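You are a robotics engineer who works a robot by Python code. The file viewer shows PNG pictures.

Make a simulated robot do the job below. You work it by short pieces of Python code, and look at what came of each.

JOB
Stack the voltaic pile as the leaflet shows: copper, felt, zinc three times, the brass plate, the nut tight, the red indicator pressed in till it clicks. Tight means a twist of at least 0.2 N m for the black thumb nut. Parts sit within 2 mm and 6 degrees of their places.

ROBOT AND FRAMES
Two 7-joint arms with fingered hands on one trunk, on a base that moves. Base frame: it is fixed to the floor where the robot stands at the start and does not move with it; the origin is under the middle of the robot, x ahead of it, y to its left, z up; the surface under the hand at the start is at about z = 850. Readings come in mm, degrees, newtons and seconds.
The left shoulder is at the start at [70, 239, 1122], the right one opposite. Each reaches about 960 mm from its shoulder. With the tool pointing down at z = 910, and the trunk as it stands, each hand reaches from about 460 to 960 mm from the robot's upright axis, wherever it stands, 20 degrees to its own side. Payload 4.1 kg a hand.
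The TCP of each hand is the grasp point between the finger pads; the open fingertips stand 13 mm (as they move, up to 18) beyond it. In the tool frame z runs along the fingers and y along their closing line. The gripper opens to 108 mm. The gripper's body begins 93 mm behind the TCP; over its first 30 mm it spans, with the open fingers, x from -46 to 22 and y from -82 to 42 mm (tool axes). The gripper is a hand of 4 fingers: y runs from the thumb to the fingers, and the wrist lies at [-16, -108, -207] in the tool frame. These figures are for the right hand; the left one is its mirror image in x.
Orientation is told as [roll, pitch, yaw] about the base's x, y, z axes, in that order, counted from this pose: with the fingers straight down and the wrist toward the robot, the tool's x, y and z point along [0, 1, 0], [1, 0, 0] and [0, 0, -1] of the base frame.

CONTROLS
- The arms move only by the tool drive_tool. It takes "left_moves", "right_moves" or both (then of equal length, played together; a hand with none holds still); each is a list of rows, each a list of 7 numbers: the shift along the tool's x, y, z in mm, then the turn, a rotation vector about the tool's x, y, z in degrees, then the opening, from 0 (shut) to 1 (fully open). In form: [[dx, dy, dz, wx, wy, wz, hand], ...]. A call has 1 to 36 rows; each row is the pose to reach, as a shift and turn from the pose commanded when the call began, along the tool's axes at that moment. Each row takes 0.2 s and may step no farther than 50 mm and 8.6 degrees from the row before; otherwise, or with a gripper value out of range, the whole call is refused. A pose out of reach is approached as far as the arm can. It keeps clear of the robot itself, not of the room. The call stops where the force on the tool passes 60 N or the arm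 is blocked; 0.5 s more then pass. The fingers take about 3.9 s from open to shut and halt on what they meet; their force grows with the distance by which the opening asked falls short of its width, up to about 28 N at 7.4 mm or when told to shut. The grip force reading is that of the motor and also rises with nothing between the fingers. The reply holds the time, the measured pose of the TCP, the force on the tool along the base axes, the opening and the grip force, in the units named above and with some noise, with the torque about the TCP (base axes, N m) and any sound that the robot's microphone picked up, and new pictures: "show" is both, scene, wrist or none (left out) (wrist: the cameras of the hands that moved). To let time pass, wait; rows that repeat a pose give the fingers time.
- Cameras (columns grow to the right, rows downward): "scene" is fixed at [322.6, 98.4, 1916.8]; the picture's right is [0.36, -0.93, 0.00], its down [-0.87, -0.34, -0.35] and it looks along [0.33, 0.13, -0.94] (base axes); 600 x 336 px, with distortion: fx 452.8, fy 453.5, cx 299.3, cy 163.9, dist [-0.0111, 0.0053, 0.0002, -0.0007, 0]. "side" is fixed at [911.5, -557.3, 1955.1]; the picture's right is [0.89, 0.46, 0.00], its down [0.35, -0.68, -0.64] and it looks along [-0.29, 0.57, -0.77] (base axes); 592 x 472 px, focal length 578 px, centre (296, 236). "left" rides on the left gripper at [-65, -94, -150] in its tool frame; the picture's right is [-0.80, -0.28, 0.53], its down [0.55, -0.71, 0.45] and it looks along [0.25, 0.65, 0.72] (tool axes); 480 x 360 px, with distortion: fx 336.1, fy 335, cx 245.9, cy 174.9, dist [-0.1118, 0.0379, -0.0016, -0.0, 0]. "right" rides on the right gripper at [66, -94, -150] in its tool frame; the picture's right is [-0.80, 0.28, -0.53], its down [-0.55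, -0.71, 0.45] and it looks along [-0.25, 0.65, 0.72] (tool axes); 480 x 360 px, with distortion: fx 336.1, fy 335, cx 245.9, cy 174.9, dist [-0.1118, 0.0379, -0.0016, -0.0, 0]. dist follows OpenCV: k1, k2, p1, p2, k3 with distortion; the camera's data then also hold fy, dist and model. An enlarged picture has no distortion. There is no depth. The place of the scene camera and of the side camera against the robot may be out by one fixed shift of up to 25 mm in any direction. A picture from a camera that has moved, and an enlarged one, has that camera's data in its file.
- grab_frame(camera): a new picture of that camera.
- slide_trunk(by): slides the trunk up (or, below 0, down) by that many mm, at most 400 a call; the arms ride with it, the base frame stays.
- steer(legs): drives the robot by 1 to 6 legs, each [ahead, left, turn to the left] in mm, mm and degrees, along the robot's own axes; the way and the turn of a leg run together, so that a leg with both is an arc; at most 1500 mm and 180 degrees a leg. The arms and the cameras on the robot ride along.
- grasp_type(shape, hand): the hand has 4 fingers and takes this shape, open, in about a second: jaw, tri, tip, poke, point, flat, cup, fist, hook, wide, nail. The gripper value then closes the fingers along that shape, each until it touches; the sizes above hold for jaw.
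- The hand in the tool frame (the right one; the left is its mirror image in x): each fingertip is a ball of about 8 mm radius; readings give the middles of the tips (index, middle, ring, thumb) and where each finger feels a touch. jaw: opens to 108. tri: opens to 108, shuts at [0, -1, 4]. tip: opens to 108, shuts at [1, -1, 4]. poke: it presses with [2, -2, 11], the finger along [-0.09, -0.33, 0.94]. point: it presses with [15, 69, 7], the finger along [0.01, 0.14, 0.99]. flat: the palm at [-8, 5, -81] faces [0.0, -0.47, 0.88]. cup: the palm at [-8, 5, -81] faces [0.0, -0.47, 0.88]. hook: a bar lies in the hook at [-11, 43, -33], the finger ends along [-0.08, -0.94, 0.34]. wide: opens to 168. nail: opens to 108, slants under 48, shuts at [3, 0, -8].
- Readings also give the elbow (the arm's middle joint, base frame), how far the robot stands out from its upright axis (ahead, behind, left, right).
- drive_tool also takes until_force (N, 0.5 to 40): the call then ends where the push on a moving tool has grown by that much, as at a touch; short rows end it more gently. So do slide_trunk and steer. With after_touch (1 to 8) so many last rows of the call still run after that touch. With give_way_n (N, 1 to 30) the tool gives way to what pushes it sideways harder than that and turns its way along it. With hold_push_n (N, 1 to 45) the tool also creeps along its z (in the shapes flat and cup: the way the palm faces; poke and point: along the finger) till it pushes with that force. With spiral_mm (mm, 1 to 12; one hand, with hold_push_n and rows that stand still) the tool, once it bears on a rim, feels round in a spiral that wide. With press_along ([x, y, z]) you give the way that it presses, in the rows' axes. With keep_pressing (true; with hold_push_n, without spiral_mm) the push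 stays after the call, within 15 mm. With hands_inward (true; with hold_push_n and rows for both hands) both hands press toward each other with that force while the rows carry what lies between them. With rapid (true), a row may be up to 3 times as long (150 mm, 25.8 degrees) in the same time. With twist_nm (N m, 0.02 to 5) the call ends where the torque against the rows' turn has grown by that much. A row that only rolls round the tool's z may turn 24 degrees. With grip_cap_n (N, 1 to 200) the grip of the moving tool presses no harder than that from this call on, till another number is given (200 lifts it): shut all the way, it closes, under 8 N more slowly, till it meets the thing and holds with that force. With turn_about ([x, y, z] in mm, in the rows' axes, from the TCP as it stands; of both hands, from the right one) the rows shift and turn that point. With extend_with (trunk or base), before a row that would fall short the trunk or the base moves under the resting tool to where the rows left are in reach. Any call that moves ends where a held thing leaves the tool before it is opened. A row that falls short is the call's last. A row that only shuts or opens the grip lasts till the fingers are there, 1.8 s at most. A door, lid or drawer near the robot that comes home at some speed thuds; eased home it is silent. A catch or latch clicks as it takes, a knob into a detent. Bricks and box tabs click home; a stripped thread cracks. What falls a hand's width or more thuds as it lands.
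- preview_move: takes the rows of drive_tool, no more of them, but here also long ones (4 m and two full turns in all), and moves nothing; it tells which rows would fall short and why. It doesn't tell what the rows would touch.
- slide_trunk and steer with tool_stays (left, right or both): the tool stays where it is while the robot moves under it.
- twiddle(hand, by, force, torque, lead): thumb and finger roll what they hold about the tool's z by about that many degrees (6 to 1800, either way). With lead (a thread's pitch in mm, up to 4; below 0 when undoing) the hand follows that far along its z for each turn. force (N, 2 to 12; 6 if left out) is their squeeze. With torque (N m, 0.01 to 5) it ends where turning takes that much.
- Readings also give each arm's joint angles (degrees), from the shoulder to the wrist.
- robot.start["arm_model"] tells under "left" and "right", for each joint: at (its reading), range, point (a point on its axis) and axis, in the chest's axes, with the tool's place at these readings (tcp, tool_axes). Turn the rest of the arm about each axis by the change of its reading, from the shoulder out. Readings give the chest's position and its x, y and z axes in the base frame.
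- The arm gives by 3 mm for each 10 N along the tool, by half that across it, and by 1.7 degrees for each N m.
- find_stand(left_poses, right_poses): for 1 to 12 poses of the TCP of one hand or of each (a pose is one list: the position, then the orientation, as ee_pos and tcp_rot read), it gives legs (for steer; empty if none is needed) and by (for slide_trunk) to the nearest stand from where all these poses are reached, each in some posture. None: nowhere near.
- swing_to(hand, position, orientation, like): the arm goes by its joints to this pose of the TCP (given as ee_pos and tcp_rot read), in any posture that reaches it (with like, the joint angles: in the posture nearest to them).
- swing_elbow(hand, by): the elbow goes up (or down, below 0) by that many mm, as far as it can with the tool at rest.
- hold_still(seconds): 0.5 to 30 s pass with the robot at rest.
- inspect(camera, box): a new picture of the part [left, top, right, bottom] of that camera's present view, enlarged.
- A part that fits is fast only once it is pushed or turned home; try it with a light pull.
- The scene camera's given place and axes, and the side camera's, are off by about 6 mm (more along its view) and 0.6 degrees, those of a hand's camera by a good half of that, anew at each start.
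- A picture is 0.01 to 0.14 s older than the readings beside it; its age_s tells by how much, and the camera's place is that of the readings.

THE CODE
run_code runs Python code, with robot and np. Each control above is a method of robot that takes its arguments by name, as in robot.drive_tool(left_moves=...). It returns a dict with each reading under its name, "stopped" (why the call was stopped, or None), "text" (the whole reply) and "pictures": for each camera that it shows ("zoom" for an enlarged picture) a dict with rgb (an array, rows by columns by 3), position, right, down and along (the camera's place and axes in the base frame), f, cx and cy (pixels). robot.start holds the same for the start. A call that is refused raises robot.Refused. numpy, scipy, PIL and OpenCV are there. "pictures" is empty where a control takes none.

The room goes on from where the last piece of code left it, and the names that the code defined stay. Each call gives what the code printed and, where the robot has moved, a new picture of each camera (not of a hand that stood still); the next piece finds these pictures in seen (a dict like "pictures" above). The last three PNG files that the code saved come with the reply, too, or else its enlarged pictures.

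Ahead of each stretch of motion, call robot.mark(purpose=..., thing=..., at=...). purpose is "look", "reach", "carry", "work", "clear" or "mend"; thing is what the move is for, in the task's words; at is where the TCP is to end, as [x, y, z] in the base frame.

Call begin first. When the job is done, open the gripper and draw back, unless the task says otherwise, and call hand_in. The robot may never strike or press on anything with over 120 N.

Request:
begin()

```text
The code runs in /workdir/runs/start0.
t: 0.0
left_ee_pos: [480.2, 472.8, 1108.3]
left_tcp_rot: [0.1, 0.1, 0.0]
left_ft_force: [-0.3, 0.2, 0.6]
left_wrist_torque: [0.0, 0.01, -0.01]
left_width: 107.6
left_finger_force: 0.0
left_shape: jaw
left_fingertips: [[-9.4, 60.6, 3.9], [9.9, 62.2, 3.5], [28.1, 62.0, 0.0], [7.1, -61.1, 2.5]]
left_joint angles: [-1.2, 92.9, 32.0, 127.8, 88.1, -83.5, 39.3]
left_elbow: [91.1, 618.3, 1158.9]
right_ee_pos: [514.0, -29.6, 1168.6]
right_tcp_rot: [0.0, 0.0, 0.0]
right_ft_force: [0.6, -0.4, -0.6]
right_wrist_torque: [0.03, 0.03, -0.02]
right_width: 107.7
right_finger_force: 0.1
right_shape: jaw
right_fingertips: [[9.4, 60.7, 4.2], [-10.4, 61.9, 3.9], [-27.8, 61.9, -0.4], [-6.8, -60.3, 2.3]]
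right_joint angles: [105.1, 51.2, -59.3, 129.4, 85.4, -101.4, 99.8]
right_elbow: [407.2, -384.7, 1299.0]
trunk travel left (down, up): [-629.0, 311.0]
robot x, y, heading: [-3.2, -5.3, 0.2]
stands out: [596.0, 289.0, 696.0, 451.0]
chest position: [4.1, 1.5, 1121.2]
chest axes: [[1.0, 0.0, -0.0031], [0.0, 1.0, -0.0016], [0.0031, 0.0016, 1.0]]
at 0 s; pictures: scene, right, left, side
```

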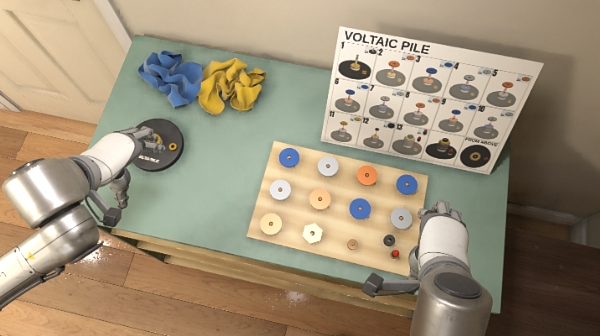

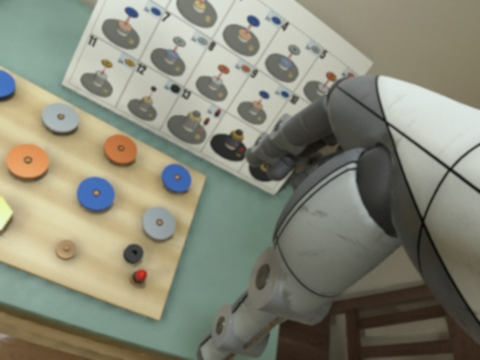

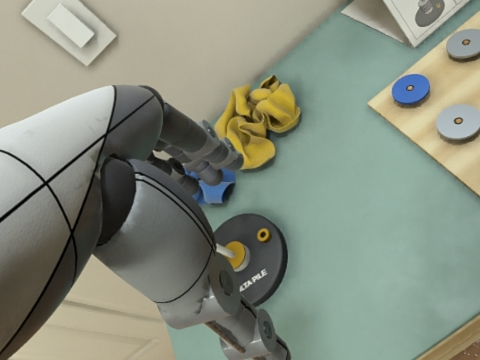

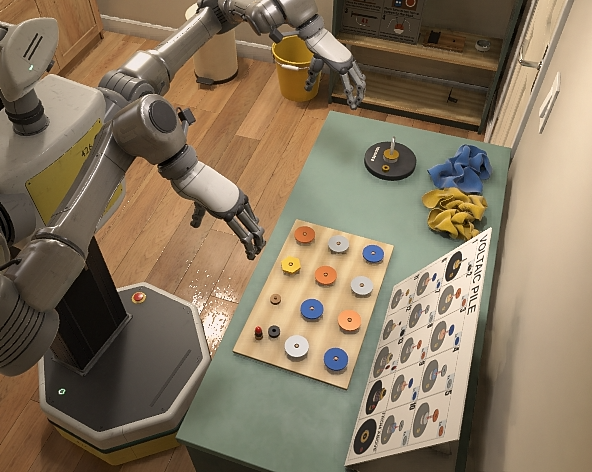

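```python
from PIL import Image
import cv2
def zoom(cam, box, name=None):
    r = robot.inspect(camera=cam, box=box)
    p = r['pictures']['zoom']
    if name: Image.fromarray(p['rgb']).save(name)
    return p
print(robot.start.keys())
print(robot.start['arm_model'])
p=zoom('scene',[320,20,550,180],'a.png')
print(p['rgb'].shape,{k:v for k,v in p.items() if k!='rgb'})
p=zoom('scene',[240,130,440,285],'b.png')
p=zoom('side',[220,210,410,395],'c.png')
```

```text
dict_keys(['stopped', 'text', 't', 'left_ee_pos', 'left_tcp_rot', 'left_ft_force', 'left_wrist_torque', 'left_width', 'left_finger_force', 'left_shape', 'left_fingertips', 'left_joint angles', 'left_elbow', 'right_ee_pos', 'right_tcp_rot', 'right_ft_force', 'right_wrist_torque', 'right_width', 'right_finger_force', 'right_shape', 'right_fingertips', 'right_joint angles', 'right_elbow', 'trunk travel left (down, up)', 'robot x, y, heading', 'stands out', 'chest position', 'chest axes', 'pictures', 'arm_model'])
{'left': {'at': [-1.16, 92.95, 32.03, 127.81, 88.14, -83.54, 39.31], 'range': [[-66.0, 170.0], [-23.0, 147.0], [-147.0, 147.0], [2.0, 144.0], [-164.0, 164.0], [-115.0, 115.0], [-172.0, 172.0]], 'point': [[66.6, 163.9, 0.8], [66.1, 237.5, 0.9], [65.5, 352.2, 7.0], [91.2, 619.1, 37.5], [179.4, 576.9, 88.4], [364.8, 485.8, 197.7], [398.2, 485.9, 153.9]], 'axis': [[0.0009, -0.9549, -0.297], [0.9998, 0.006, -0.0163], [0.0051, -0.9986, -0.053], [0.5163, 0.0481, -0.8551], [-0.6797, 0.6304, -0.375], [-0.504, -0.7728, -0.3857], [-0.6059, -0.0018, 0.7955]], 'slides': [False, False, False, False, False, False, False], 'tcp': [474.1, 470.1, -8.8], 'tool_axes': [[0.0, 1.0, 0.0023], [1.0, 0.0, 0.0052], [0.0052, 0.0023, -1.0]]}, 'right': {'at': [105.08, 51.23, -59.28, 129.41, 85.38, -101.35, 99.77], 'range': [[-66.0, 170.0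], [-23.0, 147.0], [-147.0, 147.0], [2.0, 144.0], [-164.0, 164.0], [-115.0, 115.0], [-172.0, 172.0]], 'point': [[66.6, -167.4, 0.2], [87.5, -233.0, 26.4], [179.3, -287.2, 69.2], [403.8, -386.4, 181.3], [403.3, -278.5, 204.2], [397.9, -50.7, 256.4], [431.2, -50.6, 212.6]], 'axis': [[-0.0009, -0.9558, 0.294], [0.263, -0.2839, -0.9221], [0.799, -0.4717, 0.3731], [-0.5023, -0.1824, 0.8452], [-0.2518, 0.966, 0.0588], [0.784, 0.168, 0.5975], [0.6058, 0.0025, -0.7956]], 'slides': [False, False, False, False, False, False, False], 'tcp': [507.1, -33.9, 50.0], 'tool_axes': [[-0.0002, 1.0, 0.003], [1.0, 0.0001, 0.005], [0.005, 0.003, -1.0]]}}
(332, 600, 3) {'position': array([ 322.6,   98.4, 1916.8]), 'right': array([ 0.3585, -0.9335,  0.    ]), 'down': array([-0.8736, -0.3355, -0.3525]), 'along': array([ 0.3291,  0.1264, -0.9358]), 'f': 936.4, 'cx': 18.0, 'cy': 298.5, 'age_s': 0.135}
at 0 s; pictures: a.png, b.png, c.png
```

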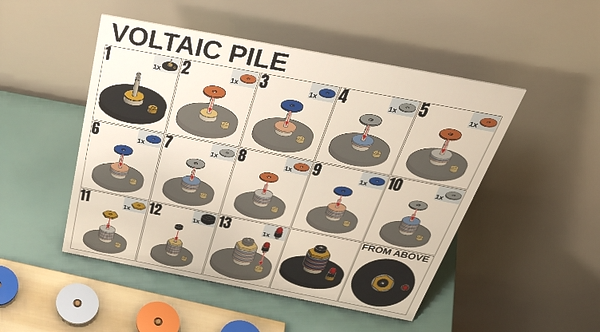

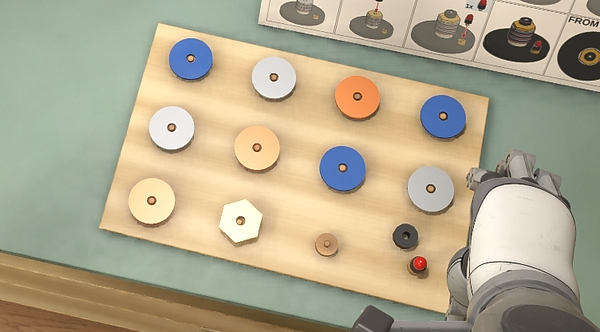

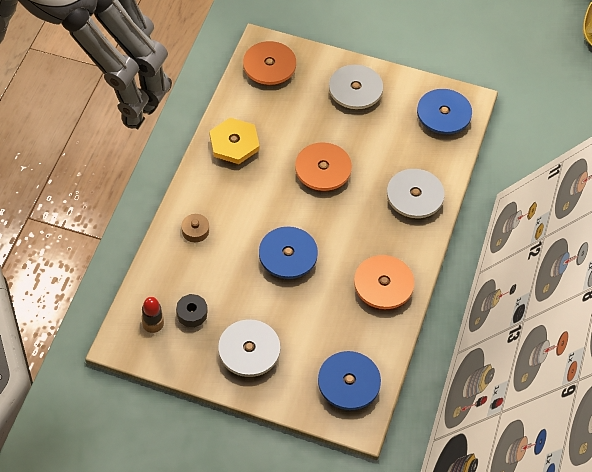

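```python
p=zoom('scene',[330,35,430,91],'a.png')
p=zoom('scene',[325,105,425,161],'b.png')
p=zoom('scene',[400,120,500,176],'c.png')
```

```text
at 0 s; pictures: a.png, b.png, c.png
```

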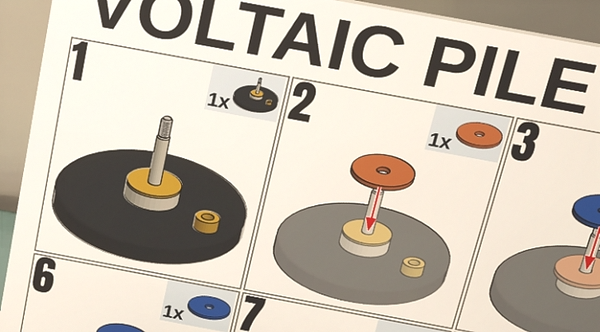

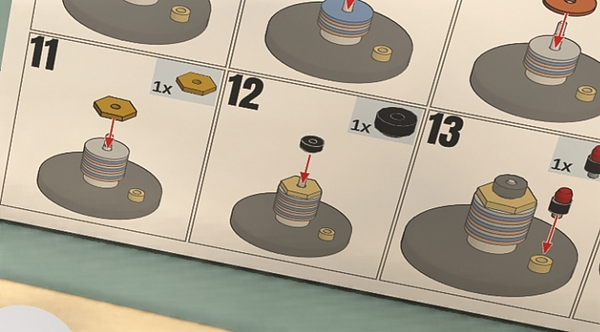

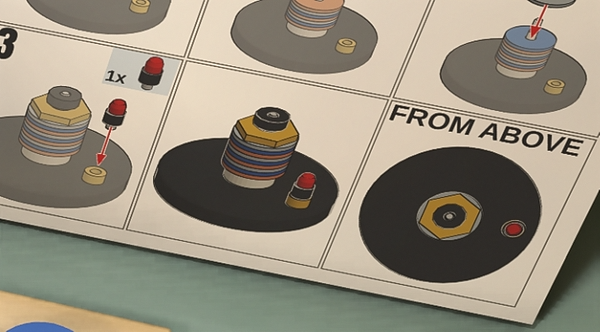

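```python
p=zoom('side',[345,120,443,198],'a.png')
p=zoom('side',[235,285,333,363],'b.png')
p=zoom('left',[195,205,315,305],'c.png')
```

```text
at 0 s; pictures: a.png, b.png, c.png
```

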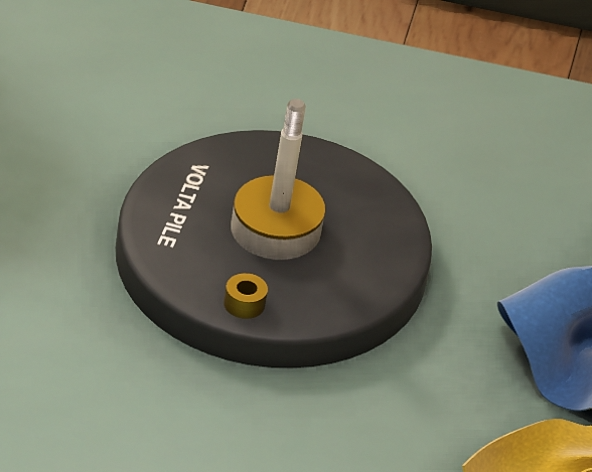

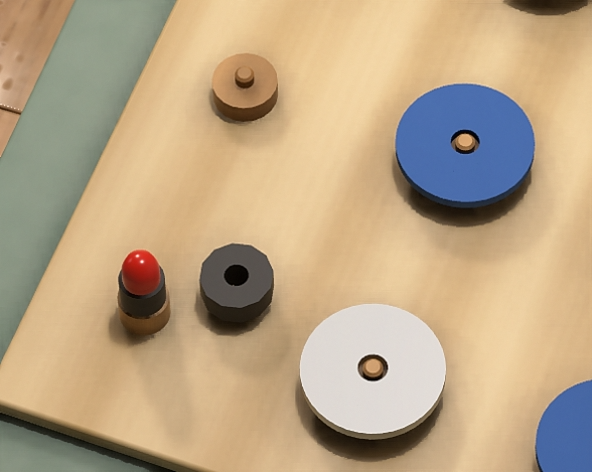

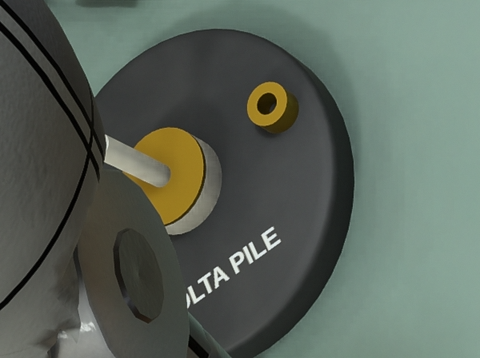

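```python
for c,p in robot.start['pictures'].items():
    print(c,{k:v for k,v in p.items() if k!='rgb'})
p=zoom('right',[100,215,180,295],'a.png')
p=zoom('scene',[450,135,510,175],'b.png')
p=zoom('scene',[410,125,470,165],'c.png')
```

```text
scene {'position': array([ 322.6,   98.4, 1916.8]), 'right': array([ 0.3585, -0.9335,  0.    ]), 'down': array([-0.8736, -0.3355, -0.3525]), 'along': array([ 0.3291,  0.1264, -0.9358]), 'f': 452.8, 'cx': 299.3, 'cy': 163.9, 'fy': 453.5, 'dist': array([-0.0111,  0.0053,  0.0002, -0.0007,  0.    ]), 'model': 'radial', 'age_s': 0.135}
right {'position': array([ 421.5,   36.4, 1319. ]), 'right': array([ 0.2854, -0.7972,  0.532 ]), 'down': array([-0.7052, -0.5506, -0.4467]), 'along': array([ 0.6491, -0.2477, -0.7193]), 'f': 336.1, 'cx': 245.9, 'cy': 174.9, 'fy': 335.0, 'dist': array([-0.1118,  0.0379, -0.0016, -0.    ,  0.    ]), 'model': 'radial', 'age_s': 0.104}
left {'position': array([ 387.2,  407.5, 1260.1]), 'right': array([-0.2832, -0.7978, -0.5323]), 'down': array([-0.7057,  0.5492, -0.4476]), 'along': array([ 0.6494,  0.2489, -0.7185]), 'f': 336.1, 'cx': 245.9, 'cy': 174.9, 'fy': 335.0, 'dist': array([-0.1118,  0.0379, -0.0016, -0.    ,  0.    ]), 'model': 'radial', 'age_s': 0.12}
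side {'position': array([ 911.5, -557.3, 1955.1]), 'right': array([0.8898, 0.4563, 0.    ]), 'down': array([ 0.3501, -0.6828, -0.6412]), 'along': array([-0.2926,  0.5706, -0.7673]), 'f': 578.4, 'cx': 296.0, 'cy': 236.0, 'age_s': 0.103}
at 0 s; pictures: a.png, b.png, c.png
```

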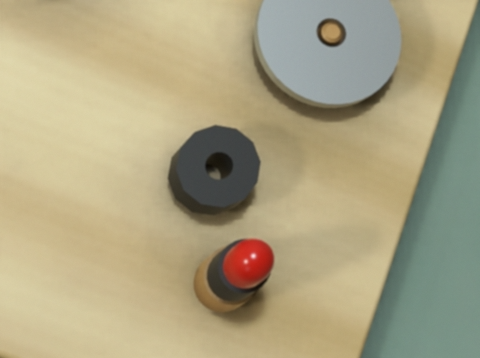

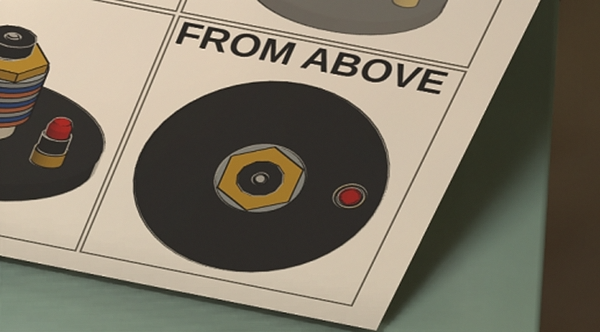

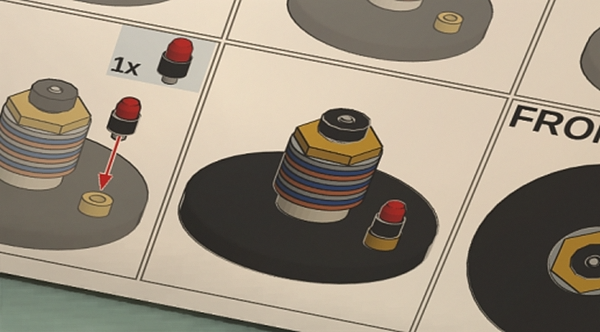

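```python
from scipy.spatial.transform import Rotation as Rot
from scipy.optimize import least_squares
np.set_printoptions(precision=2,suppress=True,linewidth=160)
def camR(p): return np.array([p['right'],p['down'],p['along']]).T
def ray(p,u,v):
    fy=p.get('fy',p['f'])
    if 'dist' in p:
        K=np.array([[p['f'],0,p['cx']],[0,fy,p['cy']],[0,0,1]])
        x,y=cv2.undistortPoints(np.array([[[u,v]]],float),K,np.array(p['dist']))[0,0]
    else: x,y=(u-p['cx'])/p['f'],(v-p['cy'])/fy
    d=camR(p)@np.array([x,y,1.]); return np.array(p['position']),d/np.linalg.norm(d)
def proj(p,X):
    X=np.atleast_2d(X).astype(float); q=(X-p['position'])@camR(p)
    x,y=q[:,0]/q[:,2],q[:,1]/q[:,2]
    if 'dist' in p:
        k1,k2,p1,p2,k3=p['dist']; r2=x*x+y*y; s=1+k1*r2+k2*r2*r2
        x,y=x*s+2*p1*x*y+p2*(r2+2*x*x), y*s+p1*(r2+2*y*y)+2*p2*x*y
    return np.c_[x*p['f']+p['cx'],y*p.get('fy',p['f'])+p['cy']].squeeze()
def onz(p,u,v,z):
    o,d=ray(p,u,v); return o+d*(z-o[2])/d[2]
def tri(rays):
    A=np.zeros((3,3));b=np.zeros(3)
    for o,d in rays:
        M=np.eye(3)-np.outer(d,d);A+=M;b+=M@o
    X=np.linalg.solve(A,b)
    return X,[round(float(np.linalg.norm(np.cross(X-o,d))),1) for o,d in rays]
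S=robot.start['pictures']
px={ # scene, side, right, left
'cu1':((271,224),(304.5,235),None,None),
'zn1':((280,189.5),(338.5,244),None,(458.5,121)),
'fe1':((289,158),(373,253.5),None,(411,89)),
'hex':((312.5,233),(291,264),None,None),
'cu2':((320,199),(325.5,275),(28,160.5),None),
'zn2':((328,166.5),(361.5,285),(61,117),(466,42)),
'peg':((352.5,244),(275.5,298),(66,248),None),
'fe2':((360,208.5),(312,308.5),(96.5,193),None),
'cu3':((367,175),(349,320),(121,149),None),
'nut':((389.5,240.5),(274,330.5),(134,253),None),
'zn3':((401,218),(296.5,346),(160,222.5),None),
'fe3':((407,184),(335.5,358.5),(177,177.5),None),
'ind':((396,253),(258.5,330),(141,274),None),
}
rough={}
for k,v in px.items():
    rs=[ray(S[c],*uv) for c,uv in zip(['scene','side','right','left'],v) if uv]
    X,e=tri(rs); X2,e2=tri(rs[:2]); rough[k]=X
    print(k,X,e,X2,e2)
```

```text
cu1 [522.28 245.18 891.56] [0.6, 0.6] [522.28 245.18 891.56] [0.6, 0.6]
zn1 [607.12 262.59 882.64] [5.1, 2.9, 4.2] [606.62 256.65 892.14] [0.5, 0.5]
fe1 [690.1  272.69 881.64] [5.6, 3.0, 3.8] [689.55 266.71 891.87] [1.5, 1.5]
hex [535.78 148.45 898.16] [0.9, 0.9] [535.78 148.45 898.16] [0.9, 0.9]
cu2 [617.89 161.63 892.33] [1.8, 0.6, 2.3] [618.27 160.06 893.22] [0.4, 0.4]
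zn2 [703.25 176.93 882.55] [6.8, 3.8, 1.5, 5.5] [701.49 170.29 894.64] [1.1, 1.1]
peg [546.72  58.03 889.85] [3.7, 2.0, 5.5] [546.1   54.98 890.56] [0.7, 0.7]
fe2 [630.09  68.42 891.03] [3.7, 0.9, 4.4] [630.31  65.35 893.46] [0.8, 0.8]
cu3 [713.33  78.96 889.3 ] [4.5, 0.5, 4.7] [713.89  75.27 894.44] [0.2, 0.2]
nut [583.76 -16.4  890.36] [5.3, 1.9, 6.9] [583.22 -20.64 894.1 ] [1.0, 1.0]
zn3 [642.69 -26.56 888.59] [5.0, 2.1, 6.4] [642.4  -30.77 893.39] [0.2, 0.2]
fe3 [726.38 -15.75 887.4 ] [6.1, 1.7, 6.6] [726.3  -20.55 894.66] [0.1, 0.1]
ind [559.09 -36.21 903.14] [5.8, 2.6, 8.0] [558.19 -40.87 907.36] [0.8, 0.8]
at 0 s; pictures: none, as the robot has not moved
```

```python
SZ={'scene':(600,336),'side':(592,472),'left':(480,360),'right':(480,360)}
def zoomat(cam,X,k=6,cur=None):
    cur=cur or robot.grab_frame(camera=cam)['pictures'][cam]
    u,v=proj(cur,X); W,H=SZ[cam]; w,h=W/k,H/k
    l=min(max(u-w/2,0),W-w); t=min(max(v-h/2,0),H-h)
    return zoom(cam,[int(round(l)),int(round(t)),int(round(l+w)),int(round(t+h))])
from scipy.ndimage import map_coordinates, gaussian_filter
def circ(C,r,n=120,a0=0,a1=360,nrm=None):
    a=np.radians(np.linspace(a0,a1,n,endpoint=False))
    e1,e2=np.array([1.,0,0]),np.array([0,1.,0])
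    if nrm is not None:
        nrm=np.array(nrm)/np.linalg.norm(nrm); e1=np.cross(e2,nrm);e1/=np.linalg.norm(e1);e2=np.cross(nrm,e1)
    return np.array(C)+r*(np.outer(np.cos(a),e1)+np.outer(np.sin(a),e2))
def seg(p,uv,tol=18):
    im=cv2.GaussianBlur(p['rgb'],(0,0),1.0).astype(float)
    return im
def sheet(ims,cols=4,w=None):
    h=max(i.shape[0] for i in ims); w=max(i.shape[1] for i in ims)
    rows=(len(ims)+cols-1)//cols
    o=np.zeros((rows*h,cols*w,3),np.uint8)
    for n,i in enumerate(ims):
        o[n//cols*h:n//cols*h+i.shape[0],n%cols*w:n%cols*w+i.shape[1]]=i
    return o
def crop(p,X,s=110,im=None):
    u,v=proj(p,X).astype(int); im=p['rgb'] if im is None else im
    im=np.pad(im,((s*3,s*3),(s*3,s*3),(0,0))); u+=3*s; v+=3*s
    return im[v-s:v+s,u-s:u+s]
Z0={}
for k,v in px.items():
    for c,uv in zip(['scene','side','right','left'],v):
        if uv: Z0[k,c]=zoomat(c,rough[k],cur=S[c])
for c,n in (('scene','a.png'),('side','b.png')):
    Image.fromarray(sheet([crop(Z0[k,c],rough[k]) for k in px],5)).save(n)
Image.fromarray(sheet([crop(Z0[k,c],rough[k],150) for (k,c) in Z0 if c in('left','right')],4)).save('c.png')
```

```text
at 0 s; pictures: a.png, b.png, c.png
```

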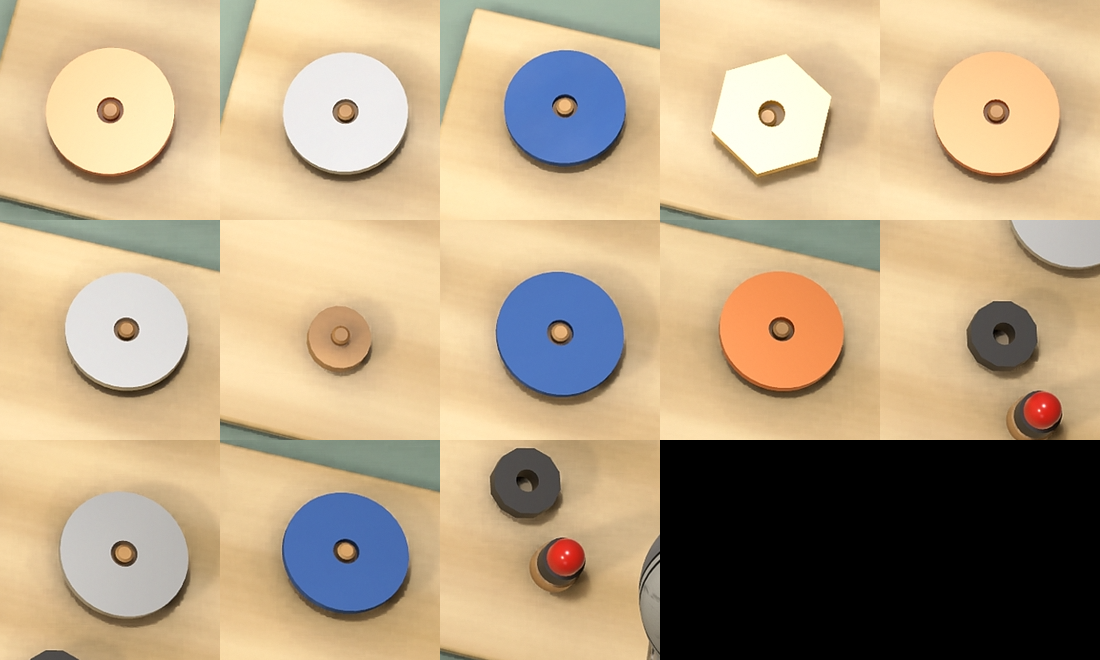

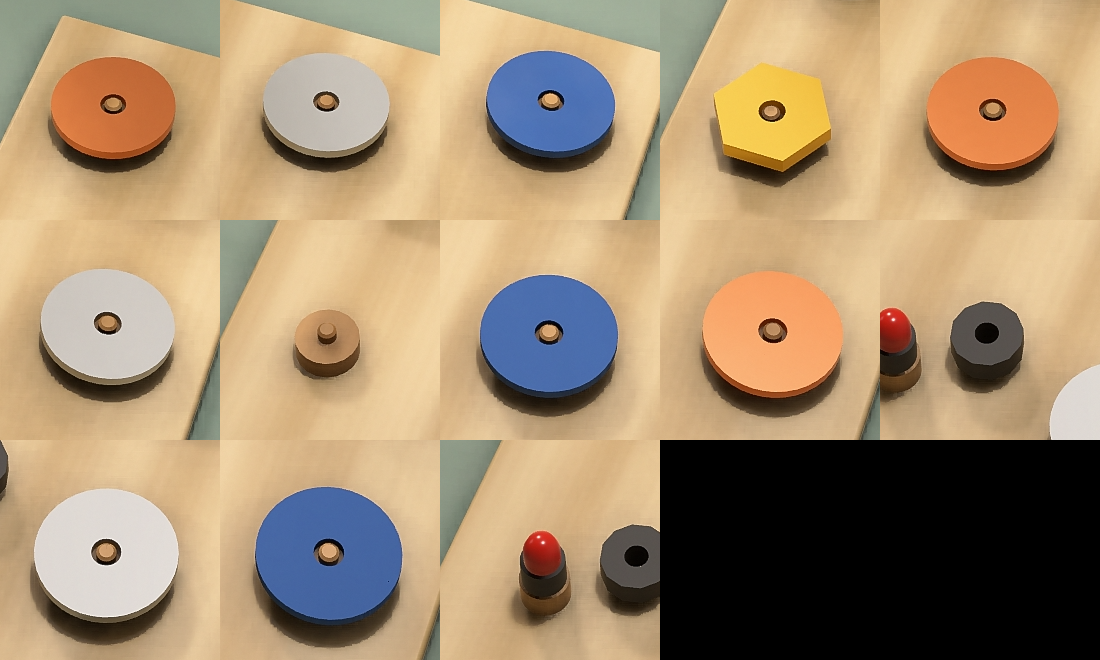

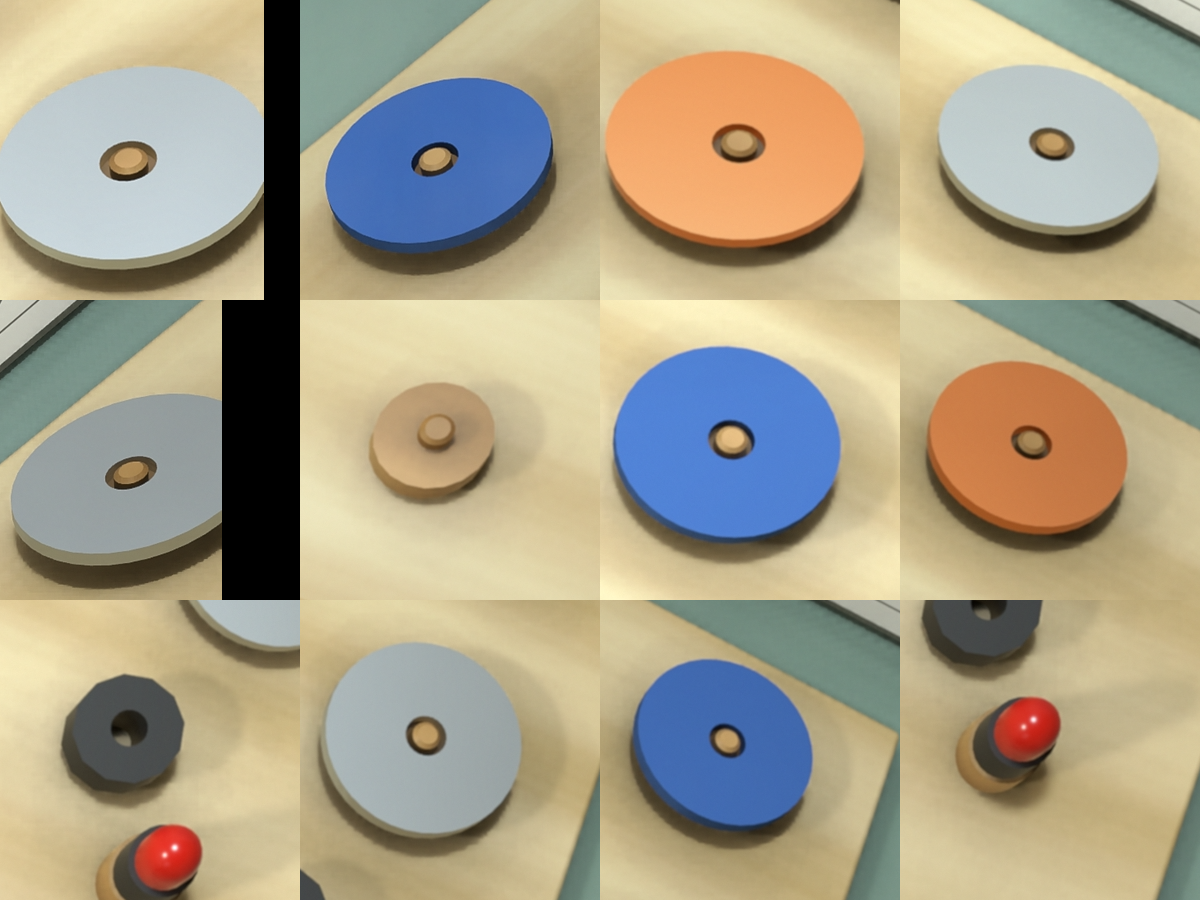

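```python
def edges(p,C,r0,r1,angs,thr=0.35,sig=0.8,mode='first',minv=2.5):
    "radial edge search on the plane z=C[2], from r0 to r1; returns pixel coords (u,v in picture coords, pixel centre = +0.5)"
    im=cv2.GaussianBlur(p['rgb'].astype(np.float32),(0,0),sig); H,W=im.shape[:2]; out=[]
    for a in np.radians(angs):
        d=np.array([np.cos(a),np.sin(a),0]); A,B=proj(p,C+d*r0),proj(p,C+d*r1)
        n=int(np.linalg.norm(B-A)*4)+2; P=A+np.linspace(0,1,n)[:,None]*(B-A)
        if P.min()<1 or P[:,0].max()>W-1 or P[:,1].max()>H-1: continue
        v=np.array([map_coordinates(im[:,:,c],[P[:,1]-.5,P[:,0]-.5],order=1) for c in range(3)]).T
        g=np.linalg.norm(gaussian_filter(np.gradient(v,axis=0),(2,0)),axis=1)*4
        if g.max()<minv: continue
        if mode=='max': i=int(np.argmax(g))
        else:
            c=[i for i in range(1,n-1) if g[i]>=g[i-1] and g[i]>=g[i+1] and g[i]>max(thr*g.max(),minv)]
            if not c: continue
            i=c[0]
        out.append(P[i])
    return np.array(out)
def fitc(p,E,z,r=None,c0=None):
    Q=np.array([onz(p,u,v,z)[:2] for u,v in E]); c0=Q.mean(0) if c0 is None else np.array(c0[:2])
    r0=np.median(np.linalg.norm(Q-c0,axis=1))
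    f=lambda x: np.linalg.norm(Q-x[:2],axis=1)-(x[2] if r is None else r)
    s=least_squares(f,[*c0,r0],loss='soft_l1',f_scale=0.3)
    s=least_squares(f,s.x,loss='cauchy',f_scale=0.12); res=f(s.x)
    return np.array([*s.x[:2],z]),(s.x[2] if r is None else r),np.abs(res)<0.3
def findc(p,C,r0,r1,r=None,angs=np.arange(0,360,4),it=2,**kw):
    C=np.array(C,float)
    for _ in range(it):
        E=edges(p,C,r0,r1,angs,**kw); C,rr,ok=fitc(p,E,C[2],r,C)
    return C,rr,E[ok],ok.mean()
discs=['cu1','fe1','zn1','cu2','fe2','zn2','cu3','fe3','zn3']
OBS=[]  # (name, cam, picture, u, v, shot id)
for k in discs:
    for c,uv in zip(['scene','side','right','left'],px[k]):
        if not uv: continue
        p=Z0[k,c]; z=893 if c in('scene','side') else 880
        C=onz(S[c],*uv,z)
        C,r,E,fr=findc(p,C,18,29,thr=0.2)
        Ch,rh,Eh,frh=findc(p,C,8,3.5,thr=0.3)
        print(k,c,C,round(r,2),round(fr,2),'hole',(Ch-C)[:2],round(rh,2),round(frh,2))
        OBS.append((k,c,p,*proj(p,C),0))
```

```text
cu1 scene [521.91 244.88 893.  ] 24.92 1.0 hole [0.09 0.07] 5.14 1.0
cu1 side [522.28 247.53 893.  ] 24.99 0.99 hole [-0.04  0.04] 5.14 1.0
fe1 scene [689.96 265.8  893.  ] 24.87 0.98 hole [0.13 0.07] 5.1 0.91
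fe1 side [690.92 268.62 893.  ] 24.99 0.98 hole [-0.02  0.07] 5.13 0.96
fe1 left [691.85 275.86 880.  ] 24.42 1.0 hole [ 0.02 -0.04] 5.07 0.99
zn1 scene [605.98 255.36 893.  ] 24.92 1.0 hole [0.11 0.06] 5.12 1.0
zn1 side [606.58 258.1  893.  ] 25.01 1.0 hole [-0.03  0.03] 5.12 1.0
zn1 left [609.2  265.99 880.  ] 24.41 1.0 hole [ 0.02 -0.02] 5.06 1.0
cu2 scene [618.01 159.43 893.  ] 24.96 1.0 hole [0.07 0.04] 5.14 1.0
cu2 side [618.7  161.74 893.  ] 24.99 0.99 hole [-0.04  0.03] 5.14 1.0
cu2 right [623.52 168.01 880.  ] 24.65 1.0 hole [0.05 0.05] 5.06 1.0
fe2 scene [629.98  64.5  893.  ] 24.92 0.96 hole [0.12 0.01] 5.15 0.8
fe2 side [630.65  66.38 893.  ] 24.97 0.98 hole [-0.03  0.05] 5.13 0.93
fe2 right [635.3   74.07 880.  ] 24.6 0.98 hole [0.09 0.04] 5.03 1.0
zn2 scene [702.13 170.   893.  ] 24.92 1.0 hole [0.11 0.04] 5.12 1.0
zn2 side [702.99 172.3  893.  ] 25.0 1.0 hole [-0.02  0.02] 5.14 1.0
zn2 right [706.77 178.64 880.  ] 24.69 1.0 hole [0.07 0.03] 5.04 1.0
zn2 left [703.04 181.94 880.  ] 24.38 1.0 hole [ 0.   -0.03] 5.07 1.0
cu3 scene [714.12  75.02 893.  ] 24.91 1.0 hole [0.12 0.04] 5.13 1.0
cu3 side [714.92  76.95 893.  ] 25.0 1.0 hole [-0.03  0.04] 5.14 1.0
cu3 right [718.5  84.7 880. ] 24.62 0.96 hole [0.08 0.02] 5.04 1.0
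fe3 scene [726.24 -21.03 893.  ] 24.93 0.98 hole [0.1  0.04] 5.14 1.0
fe3 side [727.02 -19.37 893.  ] 24.97 0.99 hole [-0.04  0.03] 5.15 0.93
fe3 right [730.27 -10.13 880.  ] 24.59 0.99 hole [0.11 0.  ] 5.02 1.0
zn3 scene [642.06 -31.38 893.  ] 24.94 1.0 hole [0.06 0.02] 5.14 1.0
zn3 side [642.72 -29.87 893.  ] 24.99 1.0 hole [-0.03  0.02] 5.14 1.0
zn3 right [647.21 -20.72 880.  ] 24.62 0.98 hole [0.05 0.01] 5.04 1.0
at 0 s; pictures: none, as the robot has not moved
```

```python
Bs=zoom('side',[345,120,443,198]); Bl=zoom('left',[210,215,290,275]); Bc=zoom('scene',[110,118,210,174])
Image.fromarray(cv2.resize(Bs['rgb'][80:380,100:450],None,fx=3,fy=3,interpolation=cv2.INTER_CUBIC)).save('a.png')
Image.fromarray(cv2.resize(Bl['rgb'],None,fx=2,fy=2,interpolation=cv2.INTER_CUBIC)).save('b.png')
Image.fromarray(cv2.resize(Bc['rgb'],None,fx=2,fy=2,interpolation=cv2.INTER_CUBIC)).save('c.png')
for uv in [(330,111),(177,437),(510,148)]: print('table corner',onz(S['side'],*uv,871))
for uv in [(321,141),(490,174)]: print('leaflet foot',onz(S['scene'],*uv,871))
print('leaflet top',tri([ray(S['scene'],339,26),ray(S['side'],492,227)]),tri([ray(S['scene'],544,63),ray(S['side'],459,440)]))
for uv in [(192,303),(211,360),(185,425),(130,284)]: print('robot base',onz(S['side'],*uv,300))
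for uv in [(215,310),(205,280),(225,340)]: print('puddle',onz(S['side'],*uv,21))
```

```text
table corner [366.7  727.26 871.  ]
table corner [ 523.9  -295.13  871.  ]
table corner [884.55 807.74 871.  ]
leaflet foot [767.36 210.72 871.  ]
leaflet foot [ 833.52 -206.69  871.  ]
leaflet top (array([ 914.52,  237.35, 1135.86]), [1.2, 1.2]) (array([ 978.44, -179.66, 1135.64]), [0.6, 0.6])
robot base [101.16 247.97 300.  ]
robot base [274.34  96.06 300.  ]
robot base [ 320.23 -116.9   300.  ]
robot base [-135.24  215.23  300.  ]
puddle [ 63.43 397.62  21.  ]
puddle [-50.62 501.78  21.  ]
puddle [168.89 301.32  21.  ]
at 0 s; pictures: a.png, b.png, c.png
```

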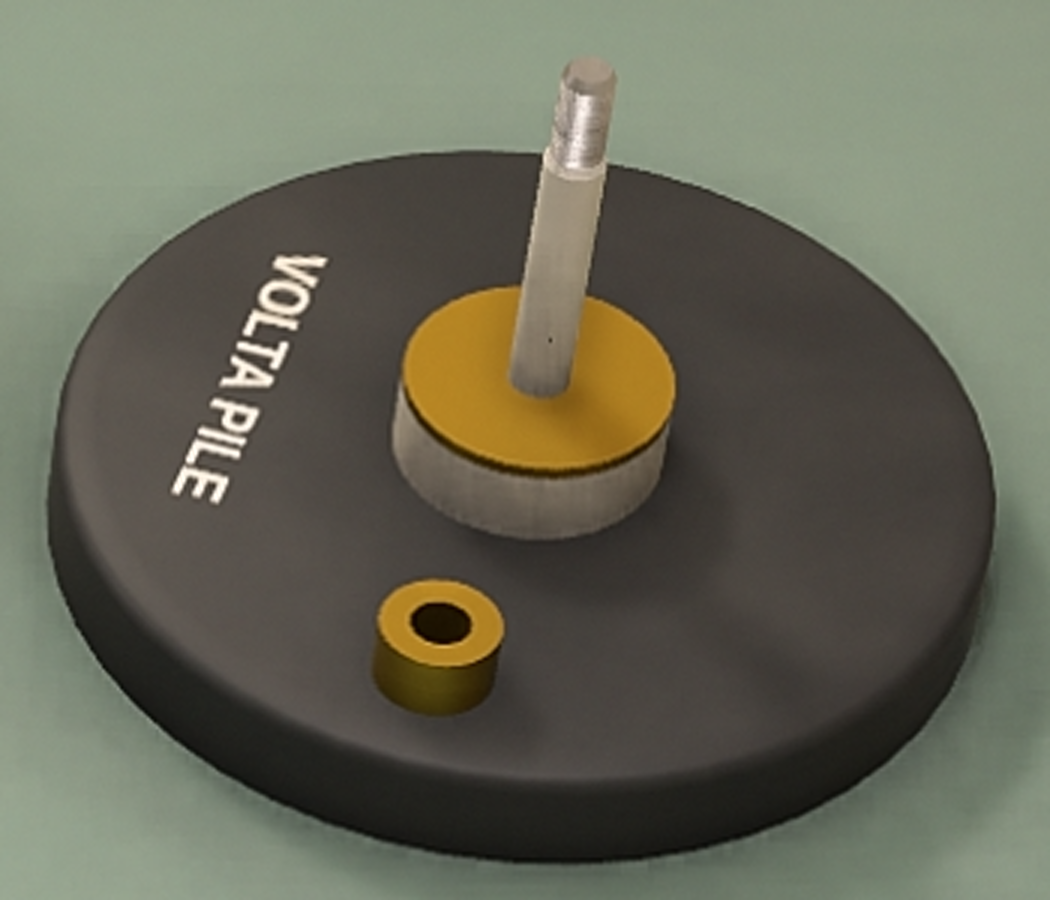

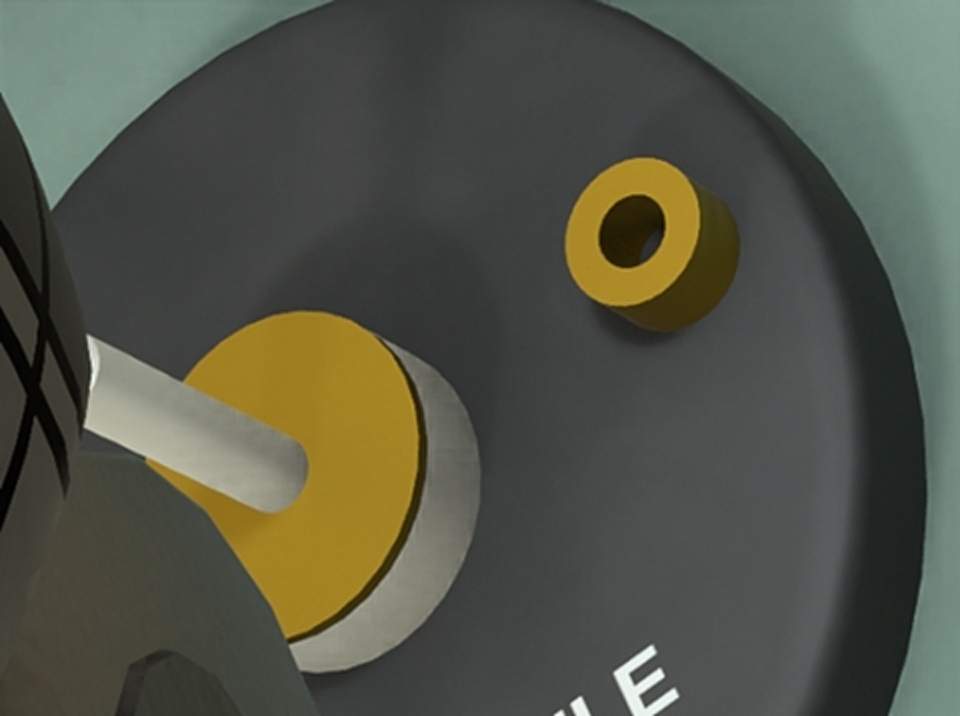

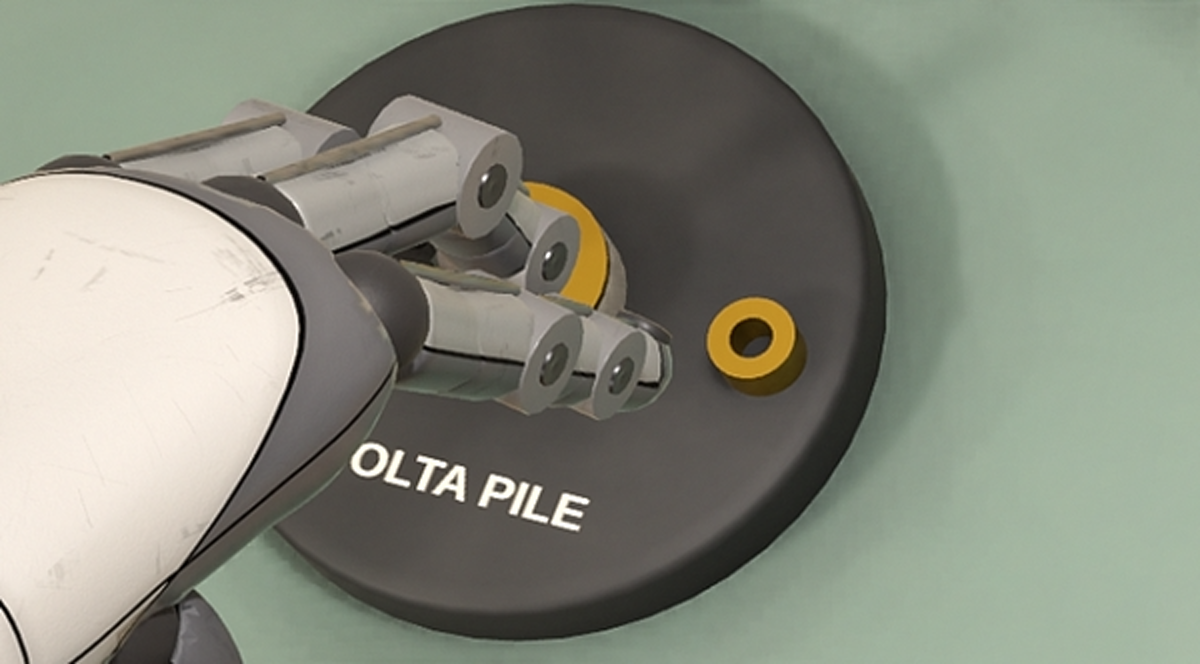

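```python
for i in range(3):
    r=robot.grab_frame(camera='right'); print(r['text'][:300], r['pictures']['right']['position'], r['pictures']['right']['along'], list(r.keys()))
print(Z0['cu2','right']['position'],Z0['fe2','right']['position'])
X,e=tri([ray(Bs,100+440/3,80+622/3),ray(Bc,751/2,338/2)]); print('socket static',X,e)
for c,p,uv,z in (('side',Bs,(100+440/3,80+622/3),X[2]),('scene',Bc,(751/2,338/2),X[2]),('left',Bl,(632/2,231/2),X[2]-21)):
    C,r,E,fr=findc(p,onz(p,*uv,z),6.5,12); Ch,rh,Eh,frh=findc(p,C,7,2.5)
    print('sock',c,C,r,fr,Ch-C,rh); OBS.append(('sock',c,p,*proj(p,C),0))
for c,p,uv,z in (('side',Bs,(100+540/3,80+376/3),X[2]+4),('left',Bl,(280/2,474/2),X[2]-17)):
    C,r,E,fr=findc(p,onz(p,*uv,z),16,24,it=3)
    print('collar',c,C,r,fr); OBS.append(('collar',c,p,*proj(p,C),0))
```

```text
taken [ 421.5   36.4 1319. ] [ 0.65 -0.25 -0.72] ['stopped', 'text', 'taken', 'pictures']
taken [ 421.5   36.4 1319. ] [ 0.65 -0.25 -0.72] ['stopped', 'text', 'taken', 'pictures']
taken [ 421.5   36.4 1319. ] [ 0.65 -0.25 -0.72] ['stopped', 'text', 'taken', 'pictures']
[ 421.5   36.4 1319. ] [ 421.5   36.4 1319. ]
socket static [612.49 539.92 903.02] [1.8, 1.8]
sock side [613.67 541.74 903.02] 9.026936187757812 1.0 [ 0.   -0.02  0.  ] 4.402193586700464
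sock scene [611.1  538.47 903.02] 8.958993566816721 1.0 [ 0.01 -0.01  0.  ] 4.4318460836572235
sock left [620.02 547.79 882.02] 8.993346377234376 1.0 [0.   0.01 0.  ] 4.448762650843215
collar side [608.37 593.44 907.02] 19.98843298249513 0.9431818181818182
collar left [615.02 599.26 886.02] 19.906449424861254 0.8461538461538461
at 0 s; pictures: none, as the robot has not moved
```

```python
RAD={k:25. for k in discs}; RAD.update(sock=9.,collar=20.)
OB=[] # name, cam, shot, pos, R, q (centre in camera axes), sigma lateral, sigma depth
def addob(name,cam,shot,p,C,r=None,R=None):
    q=(C-p['position'])@camR(p); d=np.linalg.norm(q); mmpx=d/p['f']
    if r is not None:
        R=R or RAD[name]; q=q*R/r; sd=d*np.hypot(0.2*mmpx,0.02)/R
    else: sd=1e4
    OB.append(dict(n=name,cam=cam,shot=shot,pos=np.array(p['position']),R=camR(p),q=q,sl=np.hypot(0.3*mmpx,0.08),sd=sd))
for (k,c,p,u,v,s) in OBS:
    z={'sock':903,'collar':907}.get(k,893)-(21 if c in('left','right') else 0)
    R=RAD[k]; C,r,E,fr=findc(p,onz(p,u,v,z),R-2.5,R+3,thr=0.2)
    addob(k,c,0,p,C,r)
def BA(verbose=True,extra=None):
    names=sorted({o['n'] for o in OB}); cams=['scene','side','left','right']
    shots=sorted({(o['cam'],o['shot']) for o in OB if o['cam'] in('left','right')})
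    P0=np.array([np.mean([o['pos']+o['R']@o['q'] for o in OB if o['n']==n],0) for n in names])
    nP=3*len(names)
    def unpack(x):
        P=dict(zip(names,x[:nP].reshape(-1,3))); Cm=dict(zip(cams,x[nP:nP+24].reshape(4,6))); sh=x[nP+24:nP+27]
        Sh=dict(zip(shots,x[nP+27:].reshape(-1,6))); return P,Cm,sh,Sh
    def f(x):
        P,Cm,sh,Sh=unpack(x); res=[]
        RC={c:Rot.from_rotvec(np.radians(Cm[c][3:])).as_matrix() for c in cams}
        RS={c:Rot.from_rotvec(np.radians(Sh[c][3:])).as_matrix() for c in shots}
        for o in OB:
            X=P[o['n']]; st=o['cam'] in('scene','side')
            q=(X-o['pos']-(sh if st else 0))@o['R']
            if not st: k=(o['cam'],o['shot']); q=(q-Sh[k][:3])@RS[k]
            q=(q-Cm[o['cam']][:3])@RC[o['cam']]
            u=o['q']/np.linalg.norm(o['q']); e=q-o['q']; ed=e@u
            res+=list((e-ed*u)/o['sl'])+[ed/o['sd']]
        for c in cams:
            s=(4,0.4) if c in('scene','side') else (2,0.22)
            res+=list(Cm[c][:3]/s[0]/np.array([1,1,1.5]))+list(Cm[c][3:]/s[1])
        res+=list(sh/15)
        for k in shots: res+=list(Sh[k][:3]/0.3)+list(Sh[k][3:]/0.06)
        if extra: res+=extra(P,Cm)
        return np.array(res)
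    s=least_squares(f,np.r_[P0.ravel(),np.zeros(27+6*len(shots))],loss='soft_l1',f_scale=2)
    global PT,CM,SHIFT,SHOT
    PT,CM,SHIFT,SHOT=unpack(s.x)
    if verbose:
        print('cost',s.cost,len(s.fun))
        for k in PT: print(k,PT[k])
        for k in CM: print(k,CM[k])
        print('shift',SHIFT)
        for k in SHOT: print(k,SHOT[k])
def fix(p,cam):
    p=dict(p); R=camR(p); c=CM[cam]
    p['position']=np.array(p['position'])+R@c[:3]+(SHIFT if cam in('scene','side') else 0)
    R=R@Rot.from_rotvec(np.radians(c[3:])).as_matrix(); p['right'],p['down'],p['along']=R.T
    return p
BA()
ps=fix(Bs,'side')
def zaxis(p,u,v,xy):
    X,e=tri([ray(p,u,v),(np.array([xy[0],xy[1],0.]),np.array([0,0,1.]))]); return round(X[2],1),e[0]*2
print('rod top',zaxis(ps,100+589/3,80+74/3,PT['collar']),'sleeve top',zaxis(ps,100+575/3,80+160/3,PT['collar']))
print('collar foot',zaxis(ps,100+528/3,80+448/3,PT['collar']),'sock foot',zaxis(ps,100+434/3,80+672/3,PT['sock']))
```

```text
cost 5.514559997860656 167
collar [616.06 601.21 884.6 ]
cu1 [530.51 252.95 872.56]
cu2 [626.87 167.14 872.58]
cu3 [723.11  82.41 872.52]
fe1 [699.23 273.9  872.89]
fe2 [638.77  71.89 872.33]
fe3 [735.13 -13.87 872.28]
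sock [621.31 549.5  880.5 ]
zn1 [614.87 263.48 872.68]
zn2 [711.23 177.67 872.73]
zn3 [650.75 -24.36 872.2 ]
scene [ 1.29  0.01 -0.04  0.12 -0.31  0.13]
side [ 0.69 -0.22  3.71 -0.02  0.06 -0.03]
left [-1.29  0.08 -0.54 -0.02 -0.   -0.17]
right [ 0.45  1.    1.04 -0.11  0.15  0.03]
shift [  7.47   2.36 -17.07]
('left', 0) [-0.03  0.   -0.01 -0.   -0.   -0.01]
('right', 0) [ 0.01  0.02  0.01 -0.01  0.01  0.  ]
rod top (np.float64(942.7), 0.2) sleeve top (np.float64(926.5), 0.2)
collar foot (np.float64(870.5), 0.2) sock foot (np.float64(870.8), 0.2)
at 0 s; pictures: none, as the robot has not moved
```

```python
def overlay(p,curves,X=None,s=110,k=3,col=(0,255,0)):
    im=cv2.resize(p['rgb'],None,fx=k,fy=k,interpolation=cv2.INTER_CUBIC)
    cols=[(0,255,0),(255,0,255),(0,255,255),(255,0,0),(255,255,0),(255,255,255)]
    for i,cv in enumerate(curves):
        for u,v in np.atleast_2d(proj(p,cv)): cv2.circle(im,(int(u*k),int(v*k)),1,cols[i%6],-1)
    if X is not None:
        u,v=(proj(p,X)*k).astype(int); m=s*k; im=np.pad(im,((2*m,2*m),(2*m,2*m),(0,0))); im=im[v+m:v+3*m,u+m:u+3*m]
    return im
def uvc(k,c,du,dv,s=110):
    u,v=proj(Z0[k,c],rough[k]).astype(int); return u-s+du+.5,v-s+dv+.5
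F={kc:fix(p,kc[1]) for kc,p in Z0.items()}
hexC,e=tri([ray(F['hex','scene'],*uvc('hex','scene',771-660,113)),ray(F['hex','side'],*uvc('hex','side',772-660,111))]); print('hex',hexC,e)
nutC,e=tri([ray(F['nut','scene'],*uvc('nut','scene',1003.5-880,333.5-220)),ray(F['nut','side'],*uvc('nut','side',986.5-880,333-220)),ray(F['nut','right'],*uvc('nut','right',129,728-600,150))]); print('nut',nutC,e)
indC,e=tri([ray(F['ind','scene'],*uvc('ind','scene',566-440,555-440)),ray(F['ind','side'],*uvc('ind','side',541-440,549-440)),ray(F['ind','right'],*uvc('ind','right',1031-900,725-600,150))]); print('ind',indC,e)
pegC,e=tri([ray(F['peg','scene'],*uvc('peg','scene',339-220,337-220)),ray(F['peg','side'],*uvc('peg','side',327-220,337-220)),ray(F['peg','right'],*uvc('peg','right',434-300,436-300,150))]); print('peg',pegC,e)
ez=np.array([0,0,1.])
ims=[]
for k in ['cu2','fe2','zn2']:
    ims.append(overlay(F[k,'side'],[circ(PT[k],25,40),circ(PT[k]-4*ez,25,40)],PT[k],80))
ims.append(overlay(F['peg','side'],[circ(pegC,12.5,40),circ(pegC-8*ez,12.5,40)],pegC,80))
ims.append(overlay(F['hex','side'],[circ(hexC,25,40),circ(hexC-8*ez,25,40)],hexC,80))
ims.append(overlay(F['nut','side'],[circ(nutC,14,40),circ(nutC-12*ez,14,40)],nutC,80))
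Image.fromarray(sheet(ims,3)).save('a.png')
ims=[overlay(F['ind',c],[circ([*indC[:2],z],r,30) for z,r in((860.5,9),(870.5,9),(880.5,8))],indC-10*ez,s,k) for c,s,k in(('side',60,5),('scene',60,5),('right',75,4))]
Image.fromarray(sheet(ims,3)).save('b.png')
```

```text
hex [543.81 155.59 875.11] [0.0, 0.0]
nut [592.18 -14.2  872.82] [0.1, 0.0, 0.1]
ind [566.37 -34.6  888.46] [0.2, 0.2, 0.1]
peg [554.38  61.36 867.42] [0.1, 0.2, 0.1]
at 0 s; pictures: a.png, b.png
```

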